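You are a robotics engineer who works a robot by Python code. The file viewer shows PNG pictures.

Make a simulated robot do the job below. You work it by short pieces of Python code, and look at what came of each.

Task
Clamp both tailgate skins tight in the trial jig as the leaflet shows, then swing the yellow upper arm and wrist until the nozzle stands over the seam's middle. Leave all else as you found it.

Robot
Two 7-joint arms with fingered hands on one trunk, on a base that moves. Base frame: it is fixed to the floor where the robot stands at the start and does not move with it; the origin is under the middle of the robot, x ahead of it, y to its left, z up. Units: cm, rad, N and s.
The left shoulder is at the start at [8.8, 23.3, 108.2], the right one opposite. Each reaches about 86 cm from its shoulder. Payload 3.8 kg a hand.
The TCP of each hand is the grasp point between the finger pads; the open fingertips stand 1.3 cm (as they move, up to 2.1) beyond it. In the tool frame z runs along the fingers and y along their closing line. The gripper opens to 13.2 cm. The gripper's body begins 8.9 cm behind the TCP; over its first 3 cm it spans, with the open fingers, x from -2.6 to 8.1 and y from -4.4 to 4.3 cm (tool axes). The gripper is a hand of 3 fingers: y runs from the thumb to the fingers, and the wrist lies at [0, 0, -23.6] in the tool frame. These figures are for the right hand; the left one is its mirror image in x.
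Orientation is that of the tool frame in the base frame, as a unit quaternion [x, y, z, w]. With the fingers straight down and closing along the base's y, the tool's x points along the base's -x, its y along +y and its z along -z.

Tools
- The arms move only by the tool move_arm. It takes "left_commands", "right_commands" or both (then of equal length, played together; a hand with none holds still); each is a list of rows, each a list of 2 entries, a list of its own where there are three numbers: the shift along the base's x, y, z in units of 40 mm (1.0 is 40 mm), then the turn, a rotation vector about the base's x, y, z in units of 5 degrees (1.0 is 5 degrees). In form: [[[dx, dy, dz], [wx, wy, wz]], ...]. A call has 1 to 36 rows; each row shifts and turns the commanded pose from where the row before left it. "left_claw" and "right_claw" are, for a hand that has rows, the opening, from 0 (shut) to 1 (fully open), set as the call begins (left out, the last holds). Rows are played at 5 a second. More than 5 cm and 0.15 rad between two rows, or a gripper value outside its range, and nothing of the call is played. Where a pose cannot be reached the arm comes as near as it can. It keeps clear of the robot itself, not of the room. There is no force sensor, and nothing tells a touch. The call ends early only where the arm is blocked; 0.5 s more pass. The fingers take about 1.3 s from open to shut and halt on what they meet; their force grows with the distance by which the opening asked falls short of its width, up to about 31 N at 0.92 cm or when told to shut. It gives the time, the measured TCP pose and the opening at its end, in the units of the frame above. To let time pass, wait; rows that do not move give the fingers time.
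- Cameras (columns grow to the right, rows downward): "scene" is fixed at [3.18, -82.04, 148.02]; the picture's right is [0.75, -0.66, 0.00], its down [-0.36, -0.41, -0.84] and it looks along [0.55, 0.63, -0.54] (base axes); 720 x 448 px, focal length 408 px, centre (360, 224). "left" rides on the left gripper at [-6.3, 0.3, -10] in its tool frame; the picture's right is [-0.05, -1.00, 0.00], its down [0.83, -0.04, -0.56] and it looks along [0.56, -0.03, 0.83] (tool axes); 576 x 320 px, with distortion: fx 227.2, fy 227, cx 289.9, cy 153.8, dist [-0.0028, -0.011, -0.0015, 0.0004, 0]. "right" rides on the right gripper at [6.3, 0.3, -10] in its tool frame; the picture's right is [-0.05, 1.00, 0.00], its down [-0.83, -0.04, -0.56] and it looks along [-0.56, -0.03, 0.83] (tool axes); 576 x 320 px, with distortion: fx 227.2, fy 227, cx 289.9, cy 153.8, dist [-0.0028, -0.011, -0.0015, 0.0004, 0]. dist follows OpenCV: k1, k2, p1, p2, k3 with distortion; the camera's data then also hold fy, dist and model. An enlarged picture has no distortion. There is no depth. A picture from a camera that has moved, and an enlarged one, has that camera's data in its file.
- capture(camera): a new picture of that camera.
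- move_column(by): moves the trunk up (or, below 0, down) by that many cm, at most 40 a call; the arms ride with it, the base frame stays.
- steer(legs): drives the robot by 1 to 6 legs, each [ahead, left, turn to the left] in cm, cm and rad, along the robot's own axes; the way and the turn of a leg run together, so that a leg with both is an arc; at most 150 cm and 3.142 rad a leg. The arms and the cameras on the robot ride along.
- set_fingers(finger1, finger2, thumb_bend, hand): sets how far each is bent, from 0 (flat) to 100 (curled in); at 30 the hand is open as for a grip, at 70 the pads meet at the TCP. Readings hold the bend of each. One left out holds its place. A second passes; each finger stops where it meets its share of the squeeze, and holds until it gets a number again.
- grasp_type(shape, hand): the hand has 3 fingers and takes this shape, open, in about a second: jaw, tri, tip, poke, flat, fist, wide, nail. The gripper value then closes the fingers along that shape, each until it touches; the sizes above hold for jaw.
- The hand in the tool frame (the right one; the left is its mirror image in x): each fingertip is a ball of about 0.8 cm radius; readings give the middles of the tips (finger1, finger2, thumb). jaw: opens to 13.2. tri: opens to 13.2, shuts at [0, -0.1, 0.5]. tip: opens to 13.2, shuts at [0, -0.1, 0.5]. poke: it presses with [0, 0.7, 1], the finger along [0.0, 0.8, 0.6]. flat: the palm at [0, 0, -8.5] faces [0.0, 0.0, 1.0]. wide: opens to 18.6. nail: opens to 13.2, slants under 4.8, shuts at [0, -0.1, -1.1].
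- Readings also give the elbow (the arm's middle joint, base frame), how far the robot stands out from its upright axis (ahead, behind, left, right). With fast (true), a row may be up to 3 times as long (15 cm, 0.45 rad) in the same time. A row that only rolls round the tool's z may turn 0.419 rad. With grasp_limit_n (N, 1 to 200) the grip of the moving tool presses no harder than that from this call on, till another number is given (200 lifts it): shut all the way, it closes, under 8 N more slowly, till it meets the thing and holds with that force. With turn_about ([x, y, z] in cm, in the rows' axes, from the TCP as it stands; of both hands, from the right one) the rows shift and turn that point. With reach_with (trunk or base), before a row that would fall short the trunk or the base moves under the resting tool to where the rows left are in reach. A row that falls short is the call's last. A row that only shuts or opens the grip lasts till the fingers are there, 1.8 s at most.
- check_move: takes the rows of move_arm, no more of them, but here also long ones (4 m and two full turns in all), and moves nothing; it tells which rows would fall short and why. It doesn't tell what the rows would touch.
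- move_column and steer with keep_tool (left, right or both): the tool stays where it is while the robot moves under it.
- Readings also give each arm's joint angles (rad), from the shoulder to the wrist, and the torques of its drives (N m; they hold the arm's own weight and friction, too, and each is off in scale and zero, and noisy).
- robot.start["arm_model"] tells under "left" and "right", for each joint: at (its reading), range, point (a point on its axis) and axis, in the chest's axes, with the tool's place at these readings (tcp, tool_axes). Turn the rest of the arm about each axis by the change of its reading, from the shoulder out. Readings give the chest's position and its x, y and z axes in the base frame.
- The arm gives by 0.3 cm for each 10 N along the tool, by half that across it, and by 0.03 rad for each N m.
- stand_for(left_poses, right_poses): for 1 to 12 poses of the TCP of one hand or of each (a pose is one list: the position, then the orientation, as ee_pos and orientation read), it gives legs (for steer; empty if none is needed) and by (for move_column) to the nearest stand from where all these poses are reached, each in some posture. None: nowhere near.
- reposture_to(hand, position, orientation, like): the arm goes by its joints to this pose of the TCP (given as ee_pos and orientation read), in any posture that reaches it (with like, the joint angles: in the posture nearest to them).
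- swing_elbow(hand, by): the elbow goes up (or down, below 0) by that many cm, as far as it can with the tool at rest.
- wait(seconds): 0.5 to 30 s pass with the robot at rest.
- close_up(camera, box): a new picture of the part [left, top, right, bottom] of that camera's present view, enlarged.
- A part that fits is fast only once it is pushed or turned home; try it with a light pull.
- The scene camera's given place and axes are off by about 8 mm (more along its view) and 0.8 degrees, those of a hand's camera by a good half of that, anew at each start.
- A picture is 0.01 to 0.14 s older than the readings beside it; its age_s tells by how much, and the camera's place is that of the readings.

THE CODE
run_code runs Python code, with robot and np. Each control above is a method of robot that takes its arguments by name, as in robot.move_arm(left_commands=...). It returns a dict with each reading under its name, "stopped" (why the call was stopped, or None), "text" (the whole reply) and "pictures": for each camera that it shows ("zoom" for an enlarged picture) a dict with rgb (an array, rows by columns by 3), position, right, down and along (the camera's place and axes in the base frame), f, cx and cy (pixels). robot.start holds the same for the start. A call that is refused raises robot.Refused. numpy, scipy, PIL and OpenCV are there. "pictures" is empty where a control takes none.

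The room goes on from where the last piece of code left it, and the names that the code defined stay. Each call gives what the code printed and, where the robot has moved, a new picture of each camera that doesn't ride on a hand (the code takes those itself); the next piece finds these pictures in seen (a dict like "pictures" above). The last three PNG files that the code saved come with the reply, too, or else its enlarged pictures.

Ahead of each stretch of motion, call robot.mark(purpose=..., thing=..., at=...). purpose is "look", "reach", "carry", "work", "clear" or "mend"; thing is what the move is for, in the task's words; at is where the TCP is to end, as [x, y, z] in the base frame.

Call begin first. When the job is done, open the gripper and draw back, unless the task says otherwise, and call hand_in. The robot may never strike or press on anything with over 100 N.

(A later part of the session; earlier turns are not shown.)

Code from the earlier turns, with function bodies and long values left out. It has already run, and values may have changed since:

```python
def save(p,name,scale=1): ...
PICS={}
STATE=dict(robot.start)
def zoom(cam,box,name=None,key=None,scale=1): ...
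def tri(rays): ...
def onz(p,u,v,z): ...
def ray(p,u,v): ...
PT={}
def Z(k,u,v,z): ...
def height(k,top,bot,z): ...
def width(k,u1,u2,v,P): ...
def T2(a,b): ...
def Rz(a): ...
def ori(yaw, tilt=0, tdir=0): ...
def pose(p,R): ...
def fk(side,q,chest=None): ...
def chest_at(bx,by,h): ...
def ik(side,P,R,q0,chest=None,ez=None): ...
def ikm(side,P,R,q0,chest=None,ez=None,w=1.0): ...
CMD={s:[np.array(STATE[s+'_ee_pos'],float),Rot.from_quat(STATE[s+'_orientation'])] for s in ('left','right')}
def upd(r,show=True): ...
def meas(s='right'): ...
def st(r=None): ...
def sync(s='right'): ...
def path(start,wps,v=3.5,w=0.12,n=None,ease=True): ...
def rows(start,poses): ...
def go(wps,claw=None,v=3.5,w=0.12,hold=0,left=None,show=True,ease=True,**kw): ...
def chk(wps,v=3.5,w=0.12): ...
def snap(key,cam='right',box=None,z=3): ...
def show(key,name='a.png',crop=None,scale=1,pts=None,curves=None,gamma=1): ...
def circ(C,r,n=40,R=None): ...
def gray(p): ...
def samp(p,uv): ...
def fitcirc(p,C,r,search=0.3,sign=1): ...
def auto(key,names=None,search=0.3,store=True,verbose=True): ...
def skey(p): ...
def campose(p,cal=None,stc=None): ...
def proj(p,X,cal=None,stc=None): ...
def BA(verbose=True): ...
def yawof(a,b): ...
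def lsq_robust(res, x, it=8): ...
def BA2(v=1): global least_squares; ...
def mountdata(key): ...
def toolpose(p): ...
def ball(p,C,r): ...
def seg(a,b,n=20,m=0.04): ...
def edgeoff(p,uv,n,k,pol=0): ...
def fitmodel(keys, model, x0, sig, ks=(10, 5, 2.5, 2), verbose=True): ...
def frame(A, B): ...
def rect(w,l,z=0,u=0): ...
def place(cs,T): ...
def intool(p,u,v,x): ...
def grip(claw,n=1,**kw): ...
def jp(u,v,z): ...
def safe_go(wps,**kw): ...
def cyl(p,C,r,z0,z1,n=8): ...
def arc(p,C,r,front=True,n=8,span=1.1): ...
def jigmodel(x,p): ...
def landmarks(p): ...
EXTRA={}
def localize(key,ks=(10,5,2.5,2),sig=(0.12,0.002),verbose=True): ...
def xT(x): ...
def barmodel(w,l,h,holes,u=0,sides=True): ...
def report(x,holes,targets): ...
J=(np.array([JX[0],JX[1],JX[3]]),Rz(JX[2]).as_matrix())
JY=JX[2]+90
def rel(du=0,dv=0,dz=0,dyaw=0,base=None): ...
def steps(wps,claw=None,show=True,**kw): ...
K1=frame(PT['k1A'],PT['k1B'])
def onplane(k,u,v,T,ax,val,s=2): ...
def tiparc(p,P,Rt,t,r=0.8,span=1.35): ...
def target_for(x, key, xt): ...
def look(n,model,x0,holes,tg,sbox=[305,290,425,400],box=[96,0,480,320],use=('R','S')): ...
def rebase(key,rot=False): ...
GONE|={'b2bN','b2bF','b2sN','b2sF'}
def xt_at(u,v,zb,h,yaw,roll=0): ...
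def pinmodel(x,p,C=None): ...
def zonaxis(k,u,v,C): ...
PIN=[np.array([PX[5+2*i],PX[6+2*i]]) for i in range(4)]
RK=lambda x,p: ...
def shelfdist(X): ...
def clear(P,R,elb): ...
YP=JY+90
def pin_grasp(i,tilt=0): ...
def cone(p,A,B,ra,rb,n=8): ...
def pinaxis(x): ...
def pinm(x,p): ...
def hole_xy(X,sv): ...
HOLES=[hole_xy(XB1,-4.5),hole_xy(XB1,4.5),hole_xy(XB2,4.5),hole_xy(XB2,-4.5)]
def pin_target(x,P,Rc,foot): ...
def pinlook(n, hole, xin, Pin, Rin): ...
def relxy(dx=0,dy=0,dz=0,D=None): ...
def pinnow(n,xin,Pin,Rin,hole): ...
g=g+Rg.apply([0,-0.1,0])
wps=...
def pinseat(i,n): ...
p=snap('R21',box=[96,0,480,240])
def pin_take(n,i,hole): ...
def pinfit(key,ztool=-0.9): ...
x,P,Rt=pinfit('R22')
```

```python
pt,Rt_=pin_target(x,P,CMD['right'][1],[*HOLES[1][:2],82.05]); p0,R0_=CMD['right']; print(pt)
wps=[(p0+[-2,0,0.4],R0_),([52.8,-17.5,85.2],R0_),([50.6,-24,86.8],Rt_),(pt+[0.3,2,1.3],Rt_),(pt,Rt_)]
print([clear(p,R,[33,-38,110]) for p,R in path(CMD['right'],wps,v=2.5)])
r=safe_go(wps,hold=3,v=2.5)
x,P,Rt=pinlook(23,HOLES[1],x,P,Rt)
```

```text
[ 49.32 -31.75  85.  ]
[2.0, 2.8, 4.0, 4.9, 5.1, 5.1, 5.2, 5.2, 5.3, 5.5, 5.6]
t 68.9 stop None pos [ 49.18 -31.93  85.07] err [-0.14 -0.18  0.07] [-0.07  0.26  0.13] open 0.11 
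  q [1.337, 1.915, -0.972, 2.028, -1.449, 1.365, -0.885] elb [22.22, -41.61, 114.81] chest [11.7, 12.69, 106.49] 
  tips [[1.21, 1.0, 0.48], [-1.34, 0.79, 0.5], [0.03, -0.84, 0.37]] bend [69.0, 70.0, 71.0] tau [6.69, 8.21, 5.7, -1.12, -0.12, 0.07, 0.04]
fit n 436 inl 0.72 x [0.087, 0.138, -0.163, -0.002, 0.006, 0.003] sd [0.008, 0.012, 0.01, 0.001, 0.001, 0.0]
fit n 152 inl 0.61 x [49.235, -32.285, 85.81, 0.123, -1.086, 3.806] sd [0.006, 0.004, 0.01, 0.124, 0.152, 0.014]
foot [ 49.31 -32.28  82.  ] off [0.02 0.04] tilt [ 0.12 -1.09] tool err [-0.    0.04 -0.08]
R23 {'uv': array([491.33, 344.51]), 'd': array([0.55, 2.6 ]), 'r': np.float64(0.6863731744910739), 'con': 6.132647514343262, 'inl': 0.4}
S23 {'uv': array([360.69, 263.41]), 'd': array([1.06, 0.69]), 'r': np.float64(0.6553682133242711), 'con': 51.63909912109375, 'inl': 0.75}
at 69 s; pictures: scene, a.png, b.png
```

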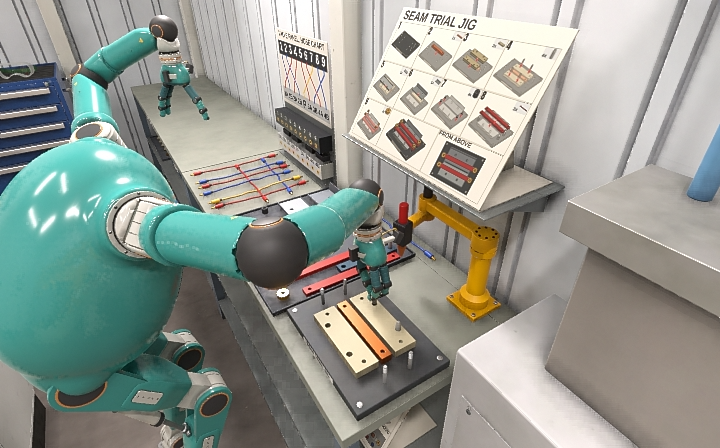

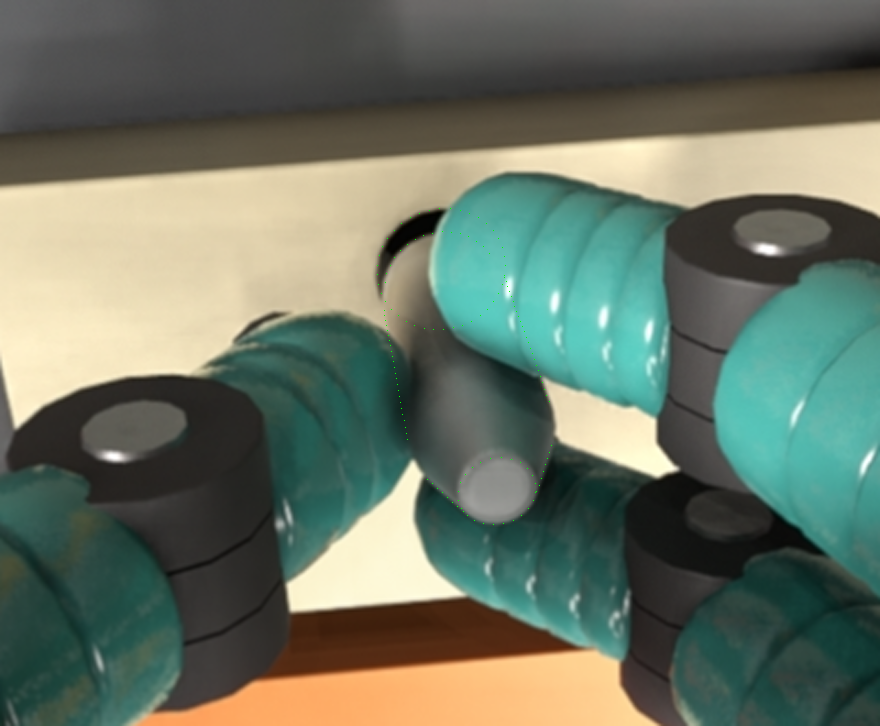

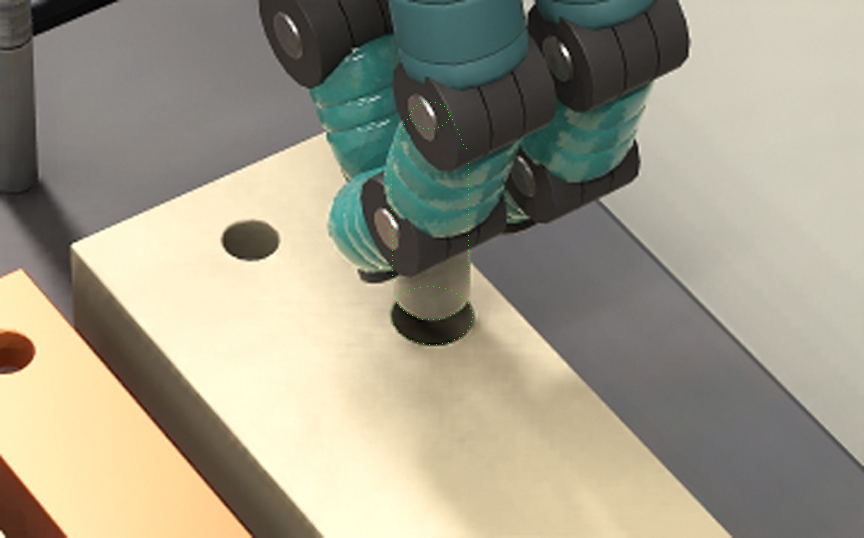

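```python
def pin_insert(n,x,P,Rt,hole,dx,dy):
    f=x[:3]-x[5]*pinaxis(x)[:,2]; d1=f[2]-81.05; tt=Rt.T@(x[:3]-P)
    steps([relxy(dx,dy,-d1*a) for a in(0.2,0.42,0.6,0.8,1.0)],show=False)
    p=snap(f'R{n}',box=[192,107,384,213]); P2,R2=toolpose(p); c=fitcirc(p,P2+R2@tt,0.29,0.5,-1); print('tip moved px',c['d'],c['inl'])
    show(f'R{n}','c.png',scale=1.2,curves=[circ(P2+R2@tt,0.3)])
    if np.abs(c['d'][1])>6 or c['inl']<0.5: print('CHECK'); return False
    d2=CMD['right'][0][2]-83.3
    steps([relxy(0,0,-d2*a) for a in(0.5,1)],show=False); grip(1.9/13.2); return True
print(pin_insert(24,x,P,Rt,HOLES[1],-0.01,-0.03))
def pin_reach(i,tilt,via):
    g,Rg=pin_grasp(i,tilt); g=g+Rg.apply([0,-0.12,0]); p0,R0_=CMD['right']
    wps=[(p0+[0,0,2.6],R0_)]+via+[([53.5,-15.3,84.2],Rg),(g+[-5.5,0.8,1.9],Rg),(g+[-1.5,0.22,1.6],Rg),(g+[0,0,1.0],Rg),(g,Rg)]
    if i==2: wps.pop(-5)
    return g,Rg,wps
```

```text
tip moved px [ 0.08 -1.21] 0.6
t 72.0 stop None pos [ 49.31 -31.84  83.26] err [-0.   -0.06 -0.04] [0.03 0.02 0.02] open 2.09 
  q [1.309, 1.901, -0.988, 2.03, -1.475, 1.326, -0.876] elb [22.72, -41.71, 114.55] chest [11.68, 12.69, 106.49] 
  tips [[1.15, 1.65, 0.54], [-1.14, 1.8, 0.61], [0.0, -2.0, 0.37]] bend [64.0, 64.0, 63.0] tau [5.88, 8.25, 4.86, -0.87, 0.18, -0.15, -0.03]
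True
at 72 s; pictures: scene, c.png
```

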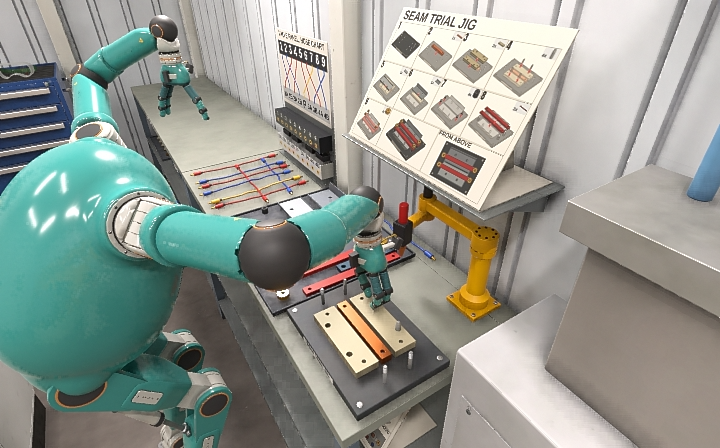

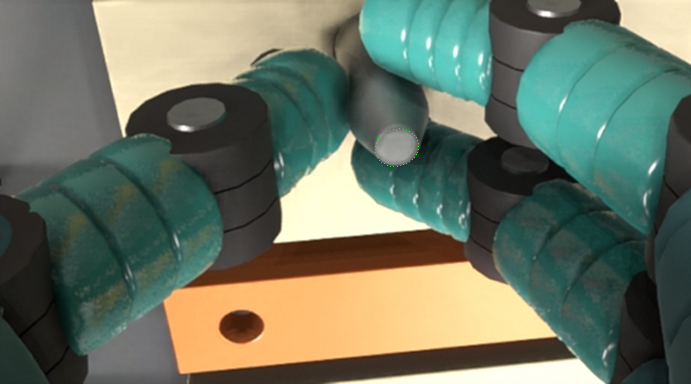

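```python
g,Rg=pin_grasp(2,2); g=g+Rg.apply([0,-0.12,0]); p0,R0_=CMD['right']
wps=[(p0+[0,0,2.4],R0_),([50.5,-25,86.5],ori(YP)),([53.5,-16.5,84.6],Rg),(g+[-5.5,0.8,1.8],Rg),(g+[-1.2,0.18,1.5],Rg),(g+[0,0,0.9],Rg),(g,Rg)]
print([clear(p,R,[36,-36,107]) for p,R in path(CMD['right'],wps,v=2.5)])
robot.mark(purpose='reach',thing='third locating pin',at=g.tolist())
r=safe_go(wps,v=2.5,hold=2); print(clear(*meas(),STATE['right_elbow']))
pinseat(1,25)
p=snap('R25',box=[96,0,480,240]); localize('R25'); P,Rt=toolpose(p); print(P-g,Rt.T@(np.array([*PIN[2],80.95])-P)); show('R25','a.png',scale=0.6,curves=cyl(p,PIN[2],0.6,79.73,81.4))
```

```text
[5.9, 5.4, 5.1, 4.7, 4.4, 4.4, 4.5, 4.4, 4.1, 3.0, 1.8, 1.2, 1.3, 1.8, 2.5]
t 75.5 stop None pos [ 63.58 -16.45  81.33] err [-0.15 -0.02 -0.09] [ 0.04  0.04 -0.18] open 1.79 
  q [1.592, 1.255, -1.037, 1.625, -1.641, 1.545, -0.686] elb [38.94, -33.94, 105.21] chest [11.81, 12.83, 106.75] 
  tips [[1.21, 1.86, 0.49], [-1.14, 1.8, 0.61], [-0.01, -1.75, 0.35]] bend [64.0, 64.0, 65.0] tau [12.09, 6.82, 5.78, 0.41, -0.08, -0.12, 0.04]
2.8
fit n 55 inl 0.85 x [83.753, 0.052, -0.049] sd [0.029, 0.021, 0.022]
fit n 231 inl 0.68 x [-0.003, 0.219, -0.041, 0.001, -0.001, -0.001] sd [0.015, 0.018, 0.013, 0.001, 0.001, 0.0]
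[-0.05  0.01 -0.  ] [0.05 0.42 0.47]
at 76 s; pictures: scene, b.png, a.png
```

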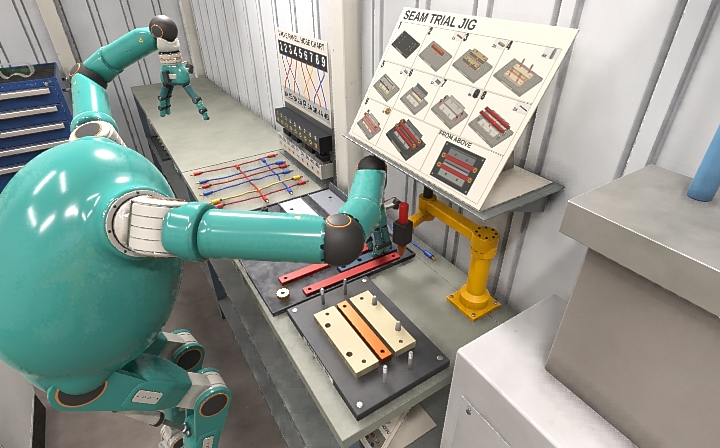

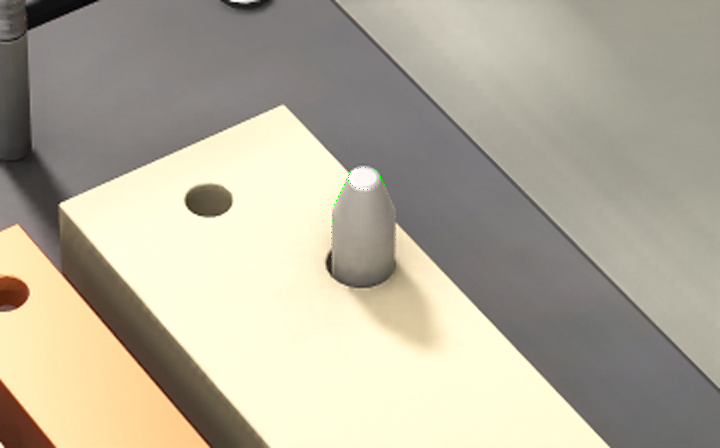

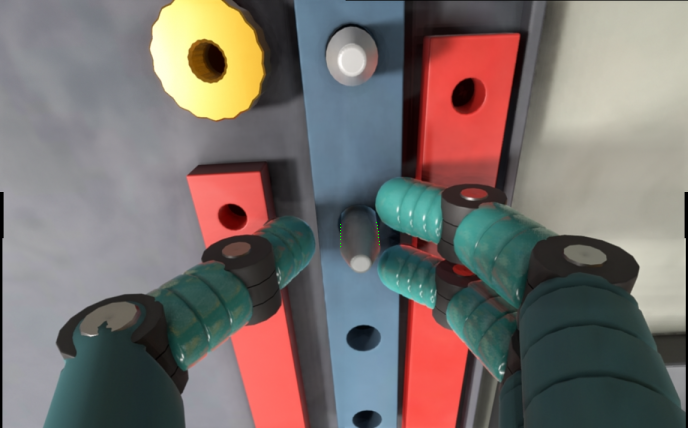

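```python
def pin_take(n,hole):
    grip(0,n=6,grasp_limit_n=5)
    robot.mark(purpose='carry',thing='locating pin',at=[float(hole[0]),float(hole[1]),83.3])
    steps([rel(dz=0.3),rel(dz=0.9),rel(dz=1.6)]); print('shelf',clear(*meas(),STATE['right_elbow']))
    p=snap(f'R{n}',box=[230,100,350,190],z=5); x,P,Rt=pinfit(f'R{n}'); show(f'R{n}','c.png',scale=0.7,curves=pinm(x,p))
    return x,P,Rt
x,P,Rt=pin_take(26,HOLES[2])
tt=Rt.T@(x[:3]-P); assert abs(tt[0])<0.4 and 0.3<tt[1]<0.8 and abs(x[3])<8
pt,Rt_=pin_target(x,P,CMD['right'][1],[*HOLES[2][:2],82.05]); p0,R0_=CMD['right']; print(pt)
wps=[(p0+[-3,0.4,0.15],R0_),(p0+[-8,1.0,0.9],R0_),([49,-17.5,86.8],R0_),([43.8,-24,88.2],Rt_),([39,-34,87.2],Rt_),(pt+[0.3,0.6,1.0],Rt_),(pt,Rt_)]
print([clear(p,R,[36,-36,107]) for p,R in path(CMD['right'],wps,v=2.8)])
r=safe_go(wps,hold=3,v=2.8)
x,P,Rt=pinlook(27,HOLES[2],x,P,Rt)
```

```text
t 77.7 stop None pos [ 63.57 -16.45  81.35] err [-0.16 -0.02 -0.07] [ 0.04  0.04 -0.06] open 0.01 
  q [1.592, 1.255, -1.037, 1.625, -1.641, 1.546, -0.686] elb [38.73, -34.13, 105.39] chest [11.81, 12.82, 106.75] 
  tips [[1.15, 0.98, 0.53], [-1.21, 0.98, 0.57], [0.01, -0.83, 0.44]] bend [69.0, 69.0, 70.0] tau [12.2, 6.32, 5.64, 0.24, 0.02, -0.08, 0.01]
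t 78.8 stop None pos [ 63.68 -16.53  83.  ] err [-0.05 -0.1  -0.02] [ 0.04  0.04 -0.18] open 0.01 
  q [1.613, 1.265, -1.025, 1.63, -1.623, 1.574, -0.684] elb [38.58, -34.1, 105.58] chest [11.83, 12.82, 106.75] 
  tips [[1.15, 0.98, 0.53], [-1.21, 0.98, 0.57], [0.01, -0.83, 0.44]] bend [69.0, 68.0, 70.0] tau [13.12, 6.17, 6.2, 0.01, -0.05, 0.05, 0.04]
shelf 1.2
57 [ 63.56 -17.11  83.87   3.5   -4.16   3.9 ] top in tool [-0.07  0.63 -0.9 ] foot [0.03 0.36 2.99]
[ 36.17 -38.95  85.01]
[1.1, 1.0, 1.5, 2.9, 4.6, 6.5, 8.2, 9.2, 9.9, 10.7, 11.5, 12.3, 13.0, 13.9, 15.0, 15.6, 15.9]
t 82.9 stop None pos [ 36.07 -39.02  84.99] err [-0.1  -0.07 -0.02] [-0.3   0.07 -0.14] open 0.01 
  q [1.321, 2.367, -1.297, 2.19, -1.288, 1.08, -1.239] elb [10.62, -38.49, 123.25] chest [11.82, 12.82, 106.77] 
  tips [[1.15, 0.98, 0.53], [-1.21, 0.98, 0.57], [0.01, -0.83, 0.44]] bend [69.0, 69.0, 70.0] tau [1.37, 7.22, 4.6, -1.83, -0.07, 0.07, 0.03]
fit n 228 inl 0.7 x [0.098, 0.077, -0.015, -0.0, 0.001, -0.002] sd [0.018, 0.019, 0.012, 0.001, 0.001, 0.0]
fit n 133 inl 0.62 x [36.043, -39.503, 85.959, -0.437, 0.115, 3.957] sd [0.006, 0.004, 0.008, 0.124, 0.145, 0.013]
foot [ 36.04 -39.53  82.  ] off [-0.   -0.04] tilt [-0.44  0.12] tool err [-0.   -0.01 -0.  ]
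R27 {'uv': array([489.73, 337.89]), 'd': array([-1.25, -0.73]), 'r': np.float64(0.614842271304509), 'con': 7.368359565734863, 'inl': 0.325}
S27 {'uv': array([362.7 , 266.87]), 'd': array([0.7 , 2.18]), 'r': np.float64(0.6743419218732207), 'con': 37.94728469848633, 'inl': 0.55}
at 83 s; pictures: scene, c.png, a.png, b.png
```

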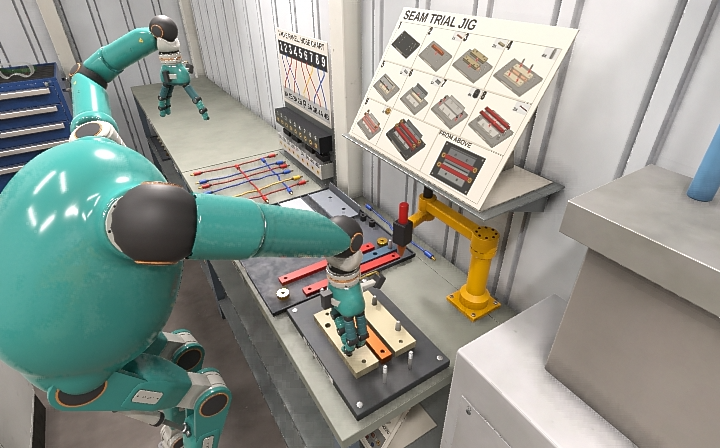

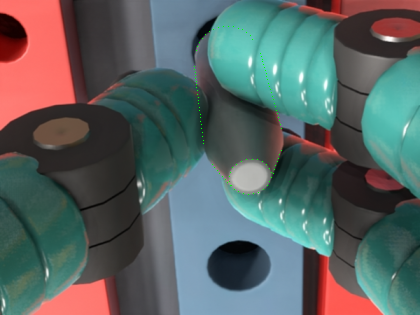

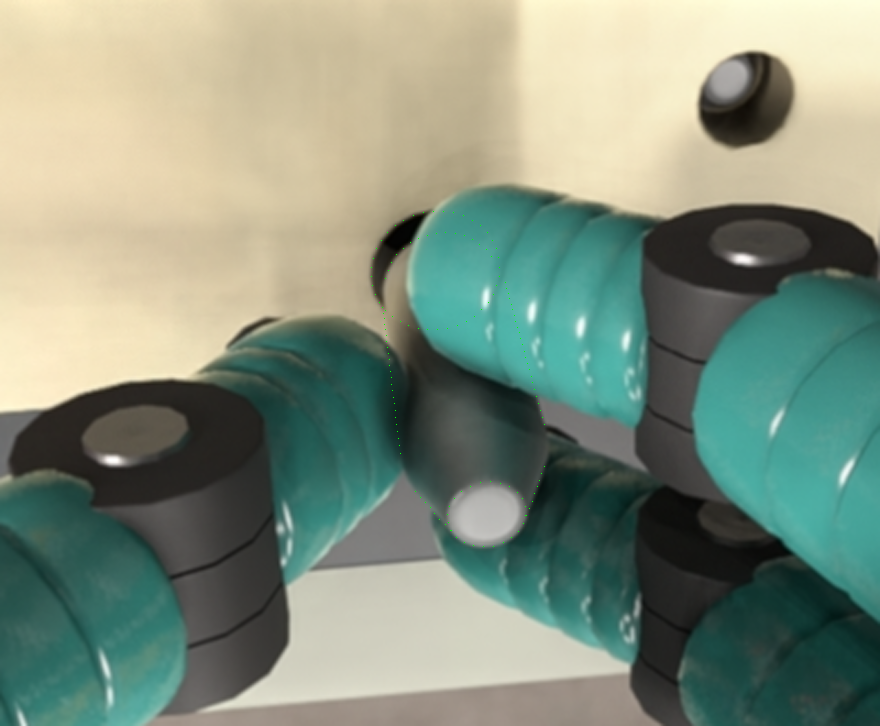

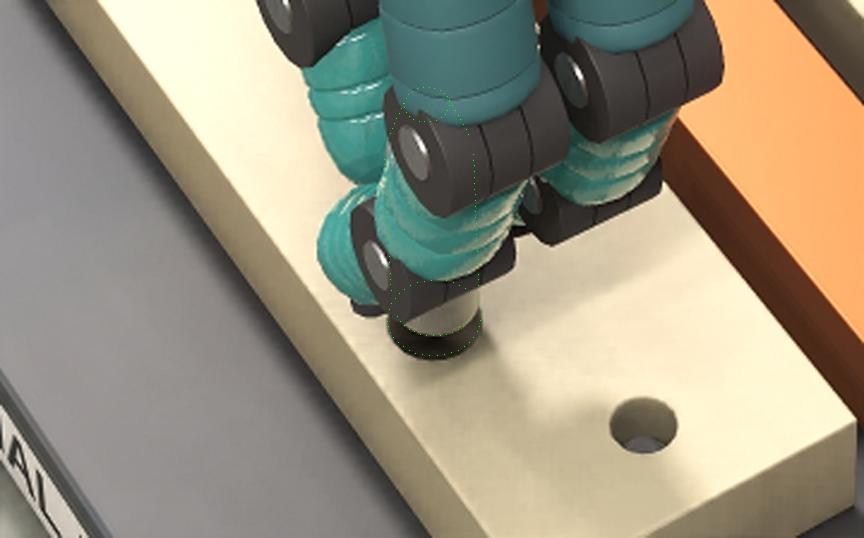

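```python
ok=pin_insert(28,x,P,Rt,HOLES[2],0.0,0.025); assert ok
g,Rg=pin_grasp(3,2); g=g+Rg.apply([0,-0.12,0]); p0,R0_=CMD['right']
wps=[(p0+[0,0,2.6],R0_),([40,-32,87],ori(YP)),([46.5,-20,86.8],ori(YP)),([54,-15.8,83.9],Rg),(g+[-8.5,1.25,1.6],Rg),(g+[-1.2,0.18,1.4],Rg),(g+[0,0,0.9],Rg),(g,Rg)]
print([clear(p,R,[38,-34,107]) for p,R in path(CMD['right'],wps,v=3)])
robot.mark(purpose='reach',thing='fourth locating pin',at=g.tolist())
r=safe_go(wps,v=3,hold=2); print(clear(*meas(),STATE['right_elbow']))
pinseat(2,29)
p=snap('R29',box=[96,0,480,240]); localize('R29'); P,Rt=toolpose(p); print(P-g,Rt.T@(np.array([*PIN[3],80.95])-P)); show('R29','a.png',scale=0.6,curves=cyl(p,PIN[3],0.6,79.73,81.4))
```

```text
tip moved px [-0.05  0.09] 0.7
t 86.3 stop None pos [ 36.16 -39.04  83.44] err [-0.01 -0.12  0.14] [-0.3  -0.04 -0.13] open 2.24 
  q [1.299, 2.34, -1.323, 2.192, -1.321, 1.033, -1.218] elb [11.96, -38.86, 122.91] chest [11.81, 12.83, 106.77] 
  tips [[1.18, 1.67, 0.52], [-1.17, 1.8, 0.51], [-0.01, -2.11, 0.4]] bend [64.0, 64.0, 62.0] tau [1.89, 7.67, 3.84, -1.44, 0.12, -0.03, -0.03]
[14.9, 14.9, 14.9, 14.2, 13.2, 12.4, 11.6, 10.7, 9.5, 8.2, 6.6, 5.0, 3.2, 1.7, 1.2, 1.2, 1.1, 1.3, 2.0]
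t 91.0 stop None pos [ 68.48 -17.32  81.5 ] err [-0.2  -0.16  0.08] [ 0.16  0.15 -0.06] open 1.91 
  q [1.644, 1.133, -1.037, 1.356, -1.672, 1.573, -0.836] elb [41.02, -31.05, 104.67] chest [11.89, 12.69, 106.79] 
  tips [[1.18, 1.67, 0.52], [-1.17, 1.8, 0.51], [-0.02, -1.72, 0.41]] bend [64.0, 64.0, 65.0] tau [13.12, 6.31, 5.32, 0.55, -0.03, -0.14, 0.02]
2.6
fit n 54 inl 0.89 x [83.687, 0.017, -0.013] sd [0.036, 0.018, 0.024]
fit n 174 inl 0.68 x [-0.039, 0.073, 0.01, -0.0, -0.0, 0.001] sd [0.016, 0.024, 0.024, 0.002, 0.001, 0.001]
[-0.08  0.04  0.05] [0.08 0.45 0.52]
at 91 s; pictures: scene, c.png, b.png, a.png
```

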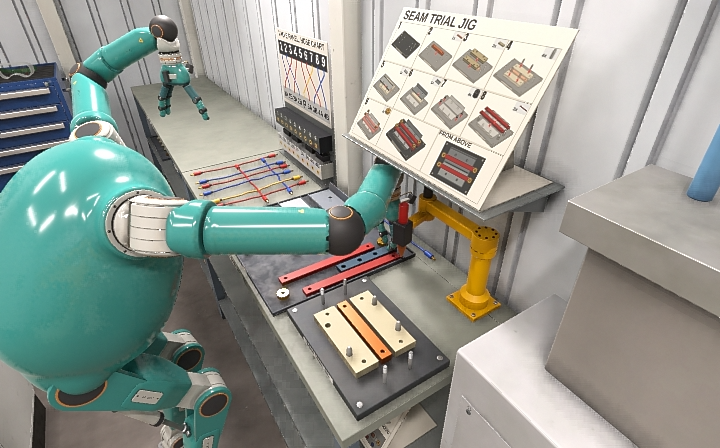

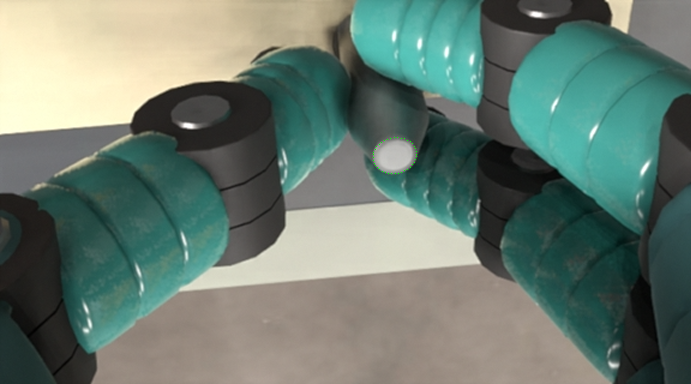

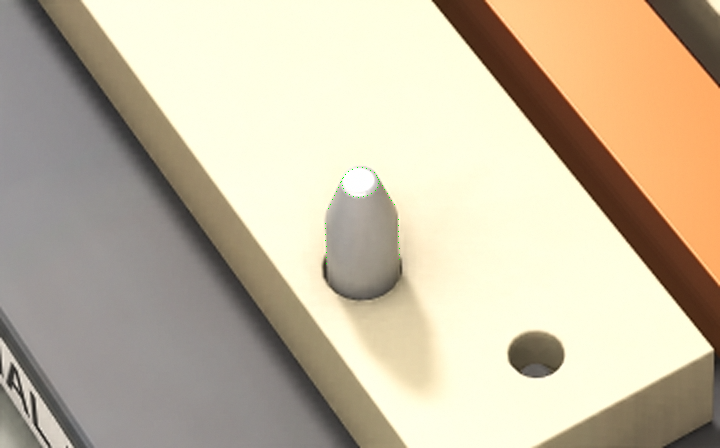

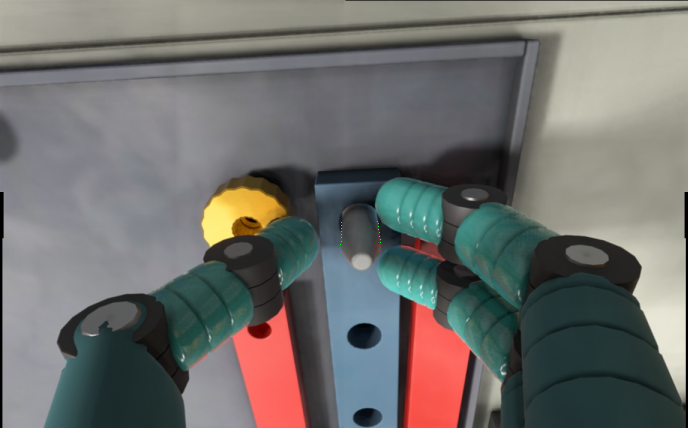

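```python
x,P,Rt=pin_take(30,HOLES[3])
tt=Rt.T@(x[:3]-P); assert abs(tt[0])<0.4 and 0.3<tt[1]<0.8 and abs(x[3])<8
pt,Rt_=pin_target(x,P,CMD['right'][1],[*HOLES[3][:2],82.05]); p0,R0_=CMD['right']; print(pt)
wps=[(p0+[-3,0.45,0.1],R0_),(p0+[-13,1.8,0.8],R0_),([48.5,-18,86.8],R0_),([43,-24.5,88.2],Rt_),(pt+[1.0,1.2,2.0],Rt_),(pt,Rt_)]
print([clear(p,R,[38,-34,107]) for p,R in path(CMD['right'],wps,v=2.8)])
r=safe_go(wps,hold=3,v=2.8)
x,P,Rt=pinlook(31,HOLES[3],x,P,Rt)
```

```text
t 93.4 stop None pos [ 68.58 -17.26  81.26] err [-0.1  -0.1  -0.16] [ 0.05  0.16 -0.06] open 0.45 
  q [1.642, 1.131, -1.037, 1.356, -1.674, 1.571, -0.834] elb [41.4, -31.45, 104.39] chest [11.91, 12.69, 106.78] 
  tips [[1.26, 0.96, 0.48], [-1.2, 0.93, 0.47], [0.07, -0.93, 0.22]] bend [69.0, 69.0, 69.0] tau [13.95, 6.66, 5.63, 0.49, 0.04, -0.03, 0.01]
t 94.5 stop None pos [ 68.49 -17.38  82.93] err [-0.19 -0.22 -0.09] [ 0.16  0.15 -0.06] open 0.44 
  q [1.665, 1.141, -1.028, 1.361, -1.66, 1.6, -0.833] elb [41.39, -31.22, 105.12] chest [11.91, 12.69, 106.78] 
  tips [[1.26, 0.96, 0.48], [-1.2, 0.93, 0.47], [0.07, -0.93, 0.22]] bend [69.0, 69.0, 69.0] tau [14.91, 5.91, 5.99, 0.05, -0.03, 0.07, 0.0]
shelf 1.3
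63 [ 68.4  -17.74  83.87   3.82  -2.48   3.9 ] top in tool [-0.08  0.58 -0.91] foot [-0.07  0.31  2.98]
[ 37.52 -30.1   85.  ]
[0.9, 0.9, 0.9, 0.8, 1.7, 3.3, 5.0, 6.9, 8.6, 9.8, 10.8, 12.0, 13.8, 14.9, 14.9, 14.9]
t 98.4 stop None pos [ 37.32 -30.27  84.99] err [-0.2  -0.17 -0.01] [ 0.25  0.12 -0.25] open 0.46 
  q [1.351, 2.271, -1.159, 2.407, -1.384, 1.134, -0.867] elb [13.0, -39.47, 121.75] chest [11.91, 12.69, 106.79] 
  tips [[1.26, 0.96, 0.48], [-1.2, 0.93, 0.47], [0.07, -0.93, 0.22]] bend [69.0, 69.0, 69.0] tau [2.55, 6.41, 4.46, -1.53, -0.04, 0.13, 0.04]
fit n 252 inl 0.69 x [0.138, -0.071, -0.053, -0.003, -0.0, 0.003] sd [0.018, 0.014, 0.013, 0.001, 0.001, 0.0]
fit n 144 inl 0.63 x [37.227, -30.628, 85.853, 0.442, -0.901, 3.818] sd [0.006, 0.004, 0.009, 0.126, 0.148, 0.013]
foot [ 37.29 -30.6   82.04] off [-0.08 -0.  ] tilt [ 0.44 -0.9 ] tool err [-0.12 -0.01 -0.06]
R31 {'uv': array([488.29, 340.4 ]), 'd': array([-0.46,  0.54]), 'r': np.float64(0.6352688657844056), 'con': 6.513668060302734, 'inl': 0.375}
S31 {'uv': array([363.09, 265.35]), 'd': array([0.4 , 1.79]), 'r': np.float64(0.6619649728438741), 'con': 36.45621871948242, 'inl': 0.65}
at 98 s; pictures: scene, c.png, a.png, b.png
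```

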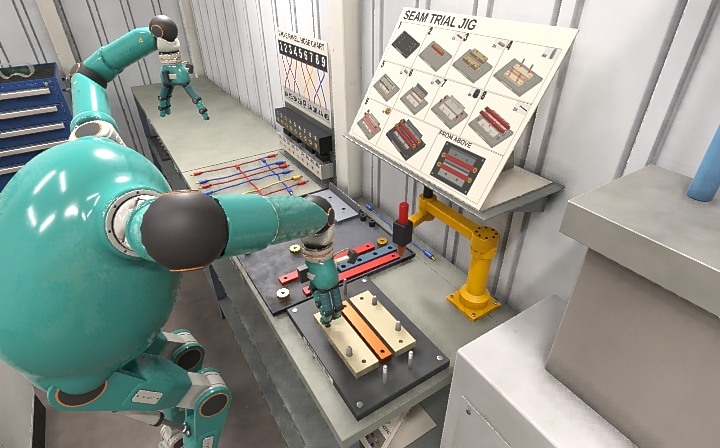

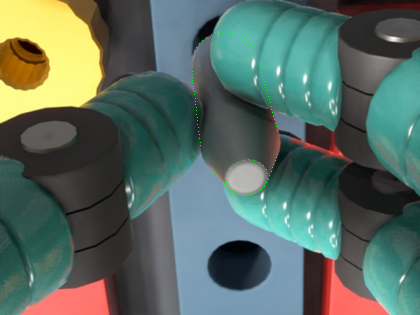

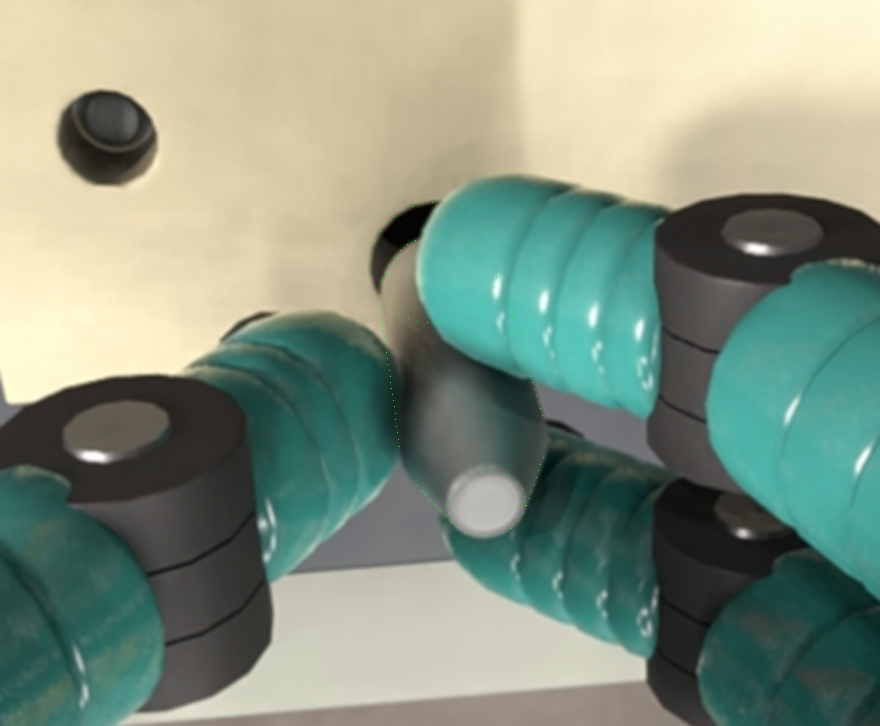

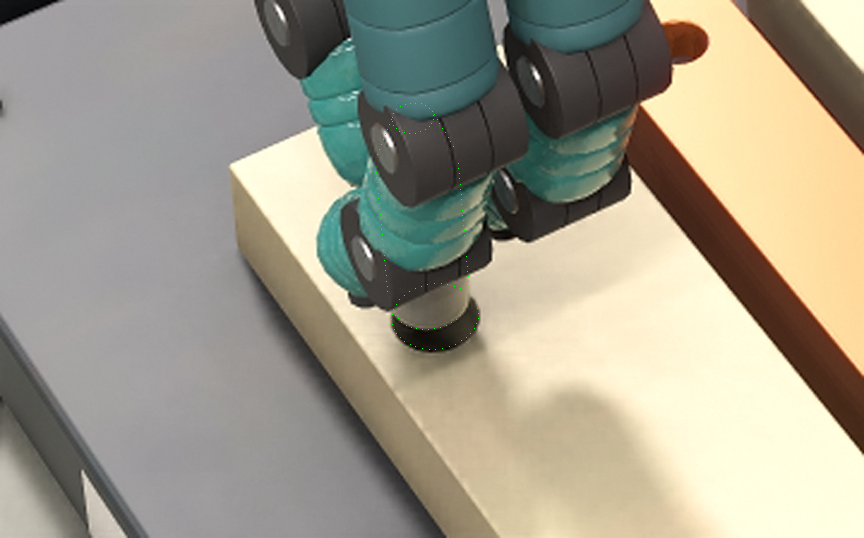

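```python
ok=pin_insert(32,x,P,Rt,HOLES[3],0.025,0.0); assert ok
yk=yawof(PT['k1A'],PT['k1B']); g=K1[0]+K1[1]@np.array([1.56,0,0]); g[2]=79.95; Rg=ori(yk); p0,R0_=CMD['right']
robot.mark(purpose='reach',thing='light tailgate skin',at=g.tolist())
r=safe_go([(p0+[0,0,2.0],R0_),(p0+[1.0,2.5,3.8],ori(165))],v=2,show=False,ease=False) if False else None
wps=[(p0+[0,0,2.3],R0_),(p0+[2,4,4.2],ori(160)),([47,-10,87],ori(120)),([58,11,85],Rg),(g+[0,0,3.3],Rg),(g+[0,0,2.3],Rg)]
ps=path(CMD['right'],wps,v=3.8,w=0.13)
print([clear(p,R,[40,-30,105]) for p,R in ps])
t=robot.check_move(right_commands=rows(CMD['right'],ps))['text']; print(t); assert 'every row' in t
steps(ps[:3],show=False) if False else None
```

```text
tip moved px [-0.4  -0.96] 0.6
t 101.6 stop None pos [ 37.42 -30.1   83.29] err [-0.13  0.   -0.01] [ 0.25  0.12 -0.25] open 2.05 
  q [1.321, 2.241, -1.182, 2.405, -1.435, 1.098, -0.838] elb [14.2, -39.72, 120.84] chest [11.9, 12.69, 106.8] 
  tips [[1.23, 1.7, 0.52], [-1.23, 1.74, 0.49], [0.03, -1.91, 0.45]] bend [64.0, 64.0, 63.0] tau [2.63, 6.8, 3.7, -1.02, 0.17, -0.14, -0.05]
[14.1, 14.1, 14.1, 14.0, 13.5, 12.6, 11.8, 10.9, 9.9, 8.9, 8.0, 7.8, 7.6, 7.4, 7.2, 6.9, 7.0, 7.3]
every row is in reach
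right fingertips at the last pose, as now bent (base frame): [[58.8, 13.4, 81.7], [59.1, 15.8, 81.7], [62.5, 14.1, 81.8]]
at 102 s; pictures: scene, c.png
```

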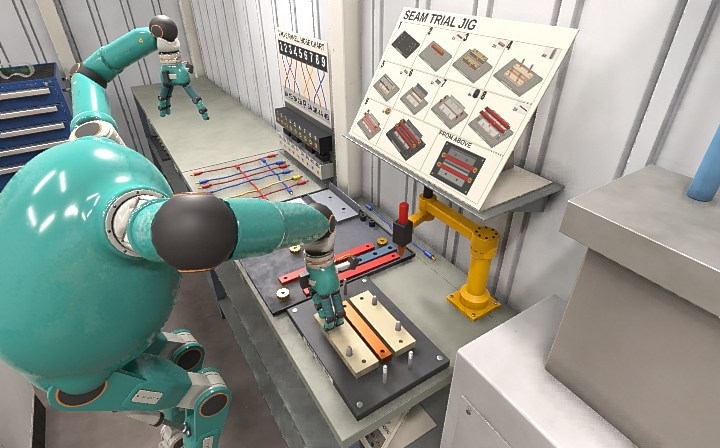

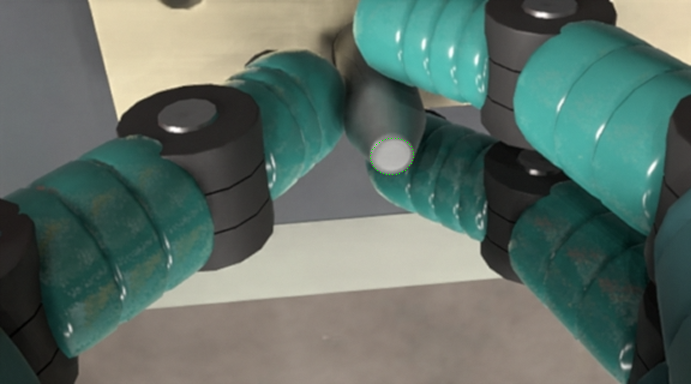

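```python
steps(ps[:4],show=False); steps(ps[4:]+[ps[-1]],claw=9.1/13.2,grasp_limit_n=14)
pinseat(3,33)
p=snap('R33'); localize('R33'); P,Rt=toolpose(p); print(P-CMD['right'][0],[K1[1].T@(P+Rt@np.array(t)-K1[0]) for t in STATE['right_fingertips']])
def skinm(which):
    def m(x,p):
        T=xT(x); cs=[circ((0,4.5,0),0.665,32),circ((0,-4.5,0),0.665,32)]
        if which==1: cs+=[seg((-2.3,9.95,0),(5.6,9.95,0),16)]
        else: cs+=[seg((-5.6,9.95,0),(2.3,9.95,0),16)]
        return place(cs,T)
    return m
show('R33','a.png',scale=0.8,curves=skinm(1)([*K1[0],0,0,yk-90],p)+place([seg((u,-10,z),(u,10,z),80) for u,z in[(-2.68,1.03),(5.9,0.47),(8.4,0.5)]],K1))
```

```text
t 106.0 stop None pos [60.57 14.44 82.15] err [-0.13 -0.02 -0.1 ] [-0.17 -0.15  0.2 ] open 8.96 
  q [1.871, 0.55, -1.161, 1.417, -1.705, 1.653, 1.396] elb [48.09, -12.78, 103.79] chest [11.9, 12.68, 106.81] 
  tips [[1.22, 5.34, 0.45], [-1.21, 5.3, 0.5], [-0.11, -5.42, 0.46]] bend [43.0, 43.0, 43.0] tau [15.78, 3.93, 5.77, 0.86, -0.05, -0.06, 0.04]
fit n 55 inl 0.76 x [83.764, -0.025, 0.017] sd [0.032, 0.017, 0.025]
fit n 111 inl 0.88 x [-0.079, 0.015, -0.078, 0.0, 0.001, -0.001] sd [0.011, 0.015, 0.01, 0.001, 0.001, 0.0]
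[-0.09  0.1  -0.1 ] [array([-3.88, -1.15,  2.4 ]), array([-3.85,  1.28,  2.35]), array([6.87, 0.21, 2.41])]
at 106 s; pictures: scene, b.png, a.png
```

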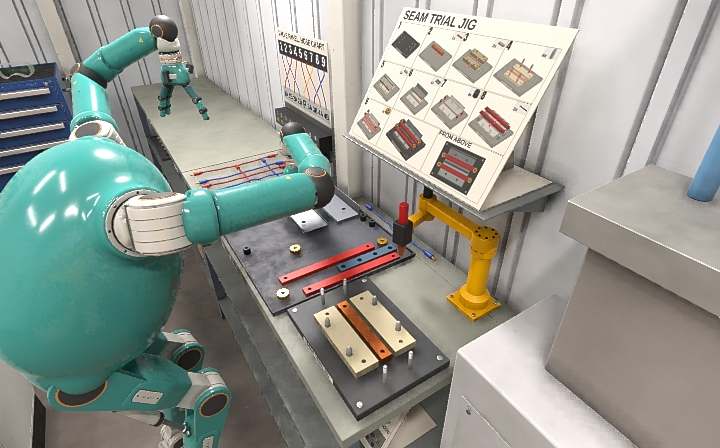

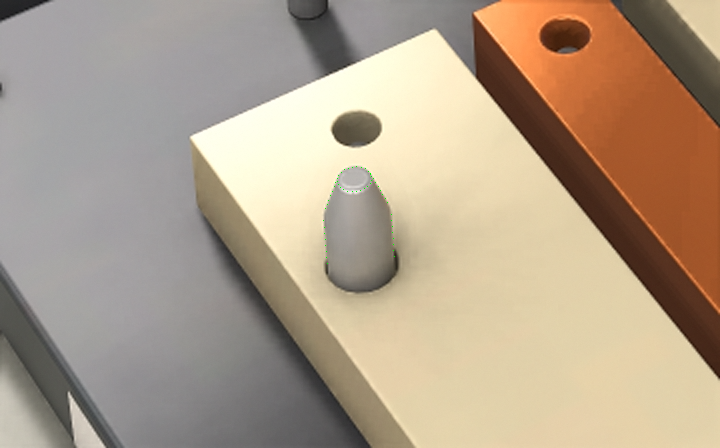

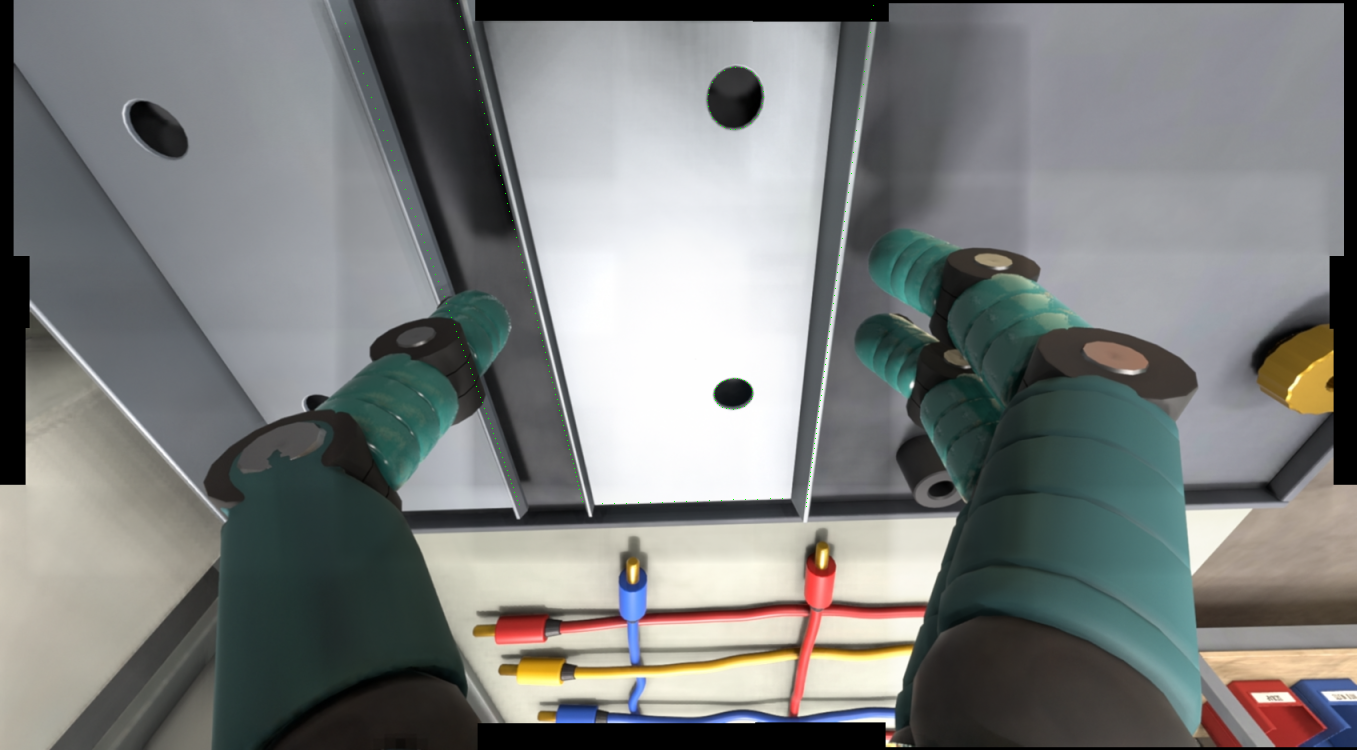

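```python
g=K1[0]+K1[1]@np.array([1.62,0,0]); g[2]=80.0
steps([(g+[0,0,1.5],Rg),(g+[0,0,0.6],Rg),(g,Rg),(g,Rg)])
grip(0,n=5,grasp_limit_n=14)
robot.mark(purpose='carry',thing='light tailgate skin',at=jp(-4.4,0,83).tolist())
steps([rel(dz=d) for d in(0.15,0.5,1.1,1.8)])
GONE|={'k1A','k1B'}
p=snap('R34'); localize('R34'); P,Rt=toolpose(p)
def skinm(which):
    def m(x,p):
        T=xT(x); cs=[circ((0,4.5,0),0.665,32),circ((0,-4.5,0),0.665,32)]
        if which==1: cs+=[seg((-2.3,9.95,0),(5.6,9.95,0),24)]+[seg((u,-6,z),(u,9.9,z),40) for u,z in SKL[1]]
        else: cs+=[seg((-5.6,9.95,0),(2.3,9.95,0),24)]+[seg((u,-6,z),(u,9.9,z),40) for u,z in SKL[2]]
        return place(cs,T)
    return m
SKL={}
xx=fitmodel(['R33'],lambda x,p:place([seg((x[0],-6,0),(x[0],9.9,0),40),seg((x[1],-6,0),(x[1],9.9,0),40)],K1),[-2.35,5.65],[.1,.1],ks=(5,3,2)); SKL[1]=[(xx[0],0),(xx[1],0)]
x=fitmodel('R34',skinm(1),[*(K1[0]+[0,0,1.8]),0,0,yk-90],[.3,.3,.4,2,3,1],ks=(14,8,4,2,2)); T=xT(x)
print('tips in skin frame',[T[1].T@(P+Rt@np.array(t)-T[0]) for t in STATE['right_fingertips']],P-CMD['right'][0])
show('R34','a.png',scale=0.7,curves=skinm(1)(x,p))
```

```text
t 107.0 stop None pos [60.75 14.39 80.01] err [-0.01 -0.06  0.01] [-0.1  -0.24  0.2 ] open 8.96 
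  q [1.84, 0.543, -1.182, 1.41, -1.733, 1.62, 1.389] elb [48.36, -12.84, 102.59] chest [11.9, 12.69, 106.81] 
  tips [[1.22, 5.34, 0.45], [-1.21, 5.3, 0.5], [-0.11, -5.42, 0.46]] bend [43.0, 43.0, 43.0] tau [15.67, 3.69, 5.68, 1.05, -0.08, -0.06, -0.01]
t 109.0 stop None pos [60.74 14.39 79.99] err [-0.02 -0.06 -0.01] [-0.09 -0.07  0.2 ] open 7.77 
  q [1.84, 0.543, -1.182, 1.41, -1.733, 1.618, 1.389] elb [48.33, -12.79, 102.38] chest [11.91, 12.69, 106.81] 
  tips [[1.23, 4.74, 0.43], [-1.15, 4.71, 0.53], [-0.02, -5.03, 0.41]] bend [47.0, 47.0, 46.0] tau [16.44, 3.97, 6.17, 0.57, -0.06, -0.05, -0.01]
t 110.2 stop None pos [60.71 14.36 81.83] err [-0.05 -0.09  0.03] [-0.09 -0.07  0.2 ] open 7.76 
  q [1.866, 0.55, -1.164, 1.417, -1.71, 1.646, 1.395] elb [48.51, -13.11, 103.5] chest [11.92, 12.69, 106.81] 
  tips [[1.23, 4.74, 0.43], [-1.15, 4.71, 0.53], [-0.02, -5.03, 0.41]] bend [47.0, 47.0, 46.0] tau [17.03, 3.72, 6.41, 0.53, -0.07, -0.07, -0.06]
fit n 40 inl 0.55 x [-0.074, 0.127, 0.042, 0.001, 0.001, 0.0] sd [0.04, 0.032, 0.019, 0.002, 0.002, 0.001]
fit n 80 inl 1.0 x [-2.328, 5.618] sd [0.004, 0.004]
fit n 168 inl 0.91 x [59.237, 14.695, 81.19, -0.518, 0.312, -8.495] sd [0.003, 0.005, 0.008, 0.051, 0.13, 0.029]
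tips in skin frame [array([-3.18, -1.22,  0.16]), array([-3.16,  1.16,  0.08]), array([6.59, 0.05, 0.25])] [0.02 0.04 0.01]
at 110 s; pictures: scene, a.png
```

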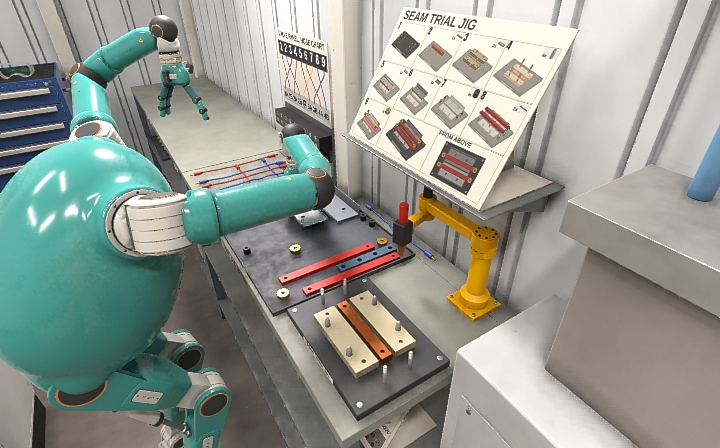

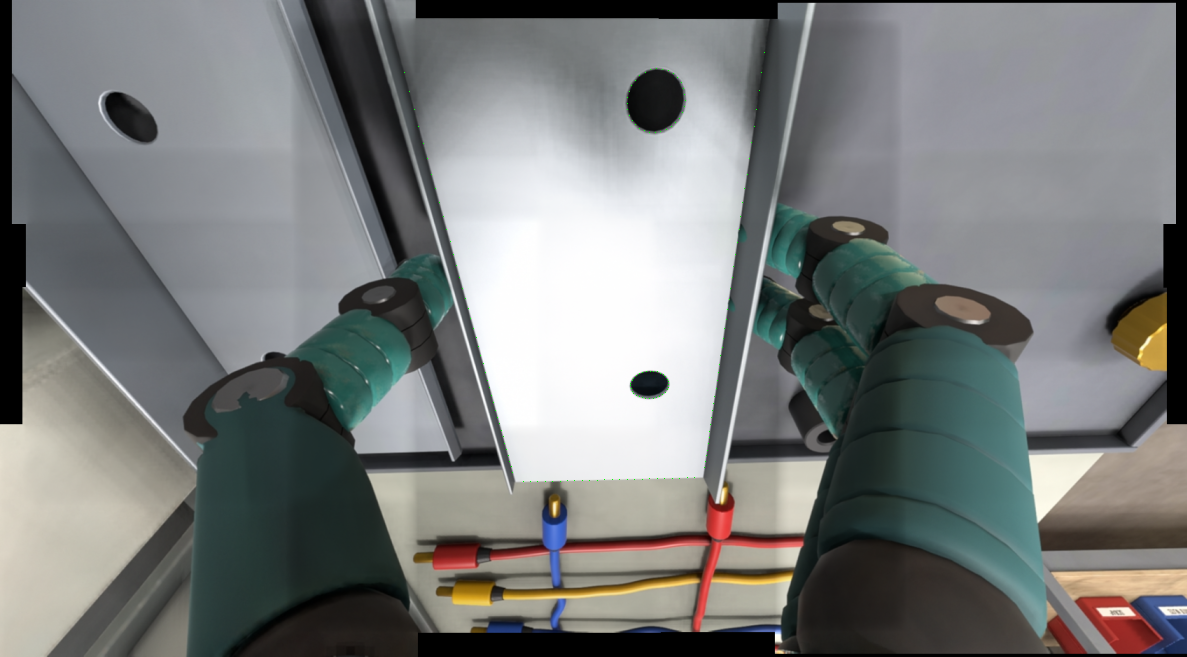

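```python
for i,hh in enumerate(HOLES): EXTRA[f'pin{i}']=(lambda h:lambda p:[circ([h[0],h[1],83.74],0.3,16)]+cone(p,np.array([h[0],h[1],82.84]),np.array([h[0],h[1],83.7]),0.6,0.31,6)+cyl(p,h,0.6,81.9,82.8,6))(hh)
print([J[1].T@(h-J[0]) for h in HOLES])
xt=xt_at(-5.99,-0.01,84.15,0.12,JY-90,-3)
pt,Rt_=target_for(x,'R34',xt); p0,R0_=CMD['right']
wps=[(p0+[-1,-1,2],R0_),([54,4,86.5],R0_),([44,-16,87.7],R0_),([39.2,-31,87.5],Rt_),(pt+[0,0.3,1.5],Rt_),(pt,Rt_)]
print([clear(p,R,[40,-30,105]) for p,R in path(CMD['right'],wps)])
r=safe_go(wps,hold=2)
HK=[(0,4.5,0),(0,-4.5,0)]
x=look(35,skinm(1),xt,HK,[(-5.99,4.49),(-5.99,-4.51)],use='R'); print(toolpose(PICS['R35'])[0]-CMD['right'][0])
```

```text
[array([ 6.08, -4.43,  1.69]), array([6.06, 4.57, 1.72]), array([-5.98, -4.51,  1.79]), array([-5.98,  4.49,  1.77])]
[7.2, 7.0, 7.1, 7.2, 7.4, 7.7, 8.0, 8.5, 9.6, 10.6, 11.5, 12.3, 13.3, 13.9, 14.1, 14.1, 14.1, 14.1, 14.1]
t 114.5 stop None pos [ 38.21 -35.51  84.8 ] err [ 0.04 -0.21 -0.17] [0.09 0.1  0.14] open 7.74 
  q [1.342, 2.361, -1.292, 2.246, -1.258, 0.981, 0.374] elb [11.03, -38.57, 122.88] chest [11.9, 12.68, 106.82] 
  tips [[1.23, 4.74, 0.43], [-1.15, 4.71, 0.53], [-0.02, -5.03, 0.41]] bend [47.0, 47.0, 46.0] tau [2.09, 7.25, 4.87, -1.9, -0.1, 0.03, 0.05]
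fit n 509 inl 0.76 x [0.044, -0.073, -0.114, -0.0, 0.001, 0.002] sd [0.007, 0.005, 0.007, 0.0, 0.0, 0.0]
fit n 168 inl 0.92 x [36.712, -35.195, 84.087, -0.607, -2.414, -8.628] sd [0.003, 0.005, 0.008, 0.046, 0.126, 0.027]
  hole (0, 4.5, 0) off(u,v) [ 0.05 -0.14] z 84.07
  hole (0, -4.5, 0) off(u,v) [ 0.04 -0.14] z 84.11
[ 0.03 -0.12 -0.17]
at 115 s; pictures: scene, a.png, b.png
```

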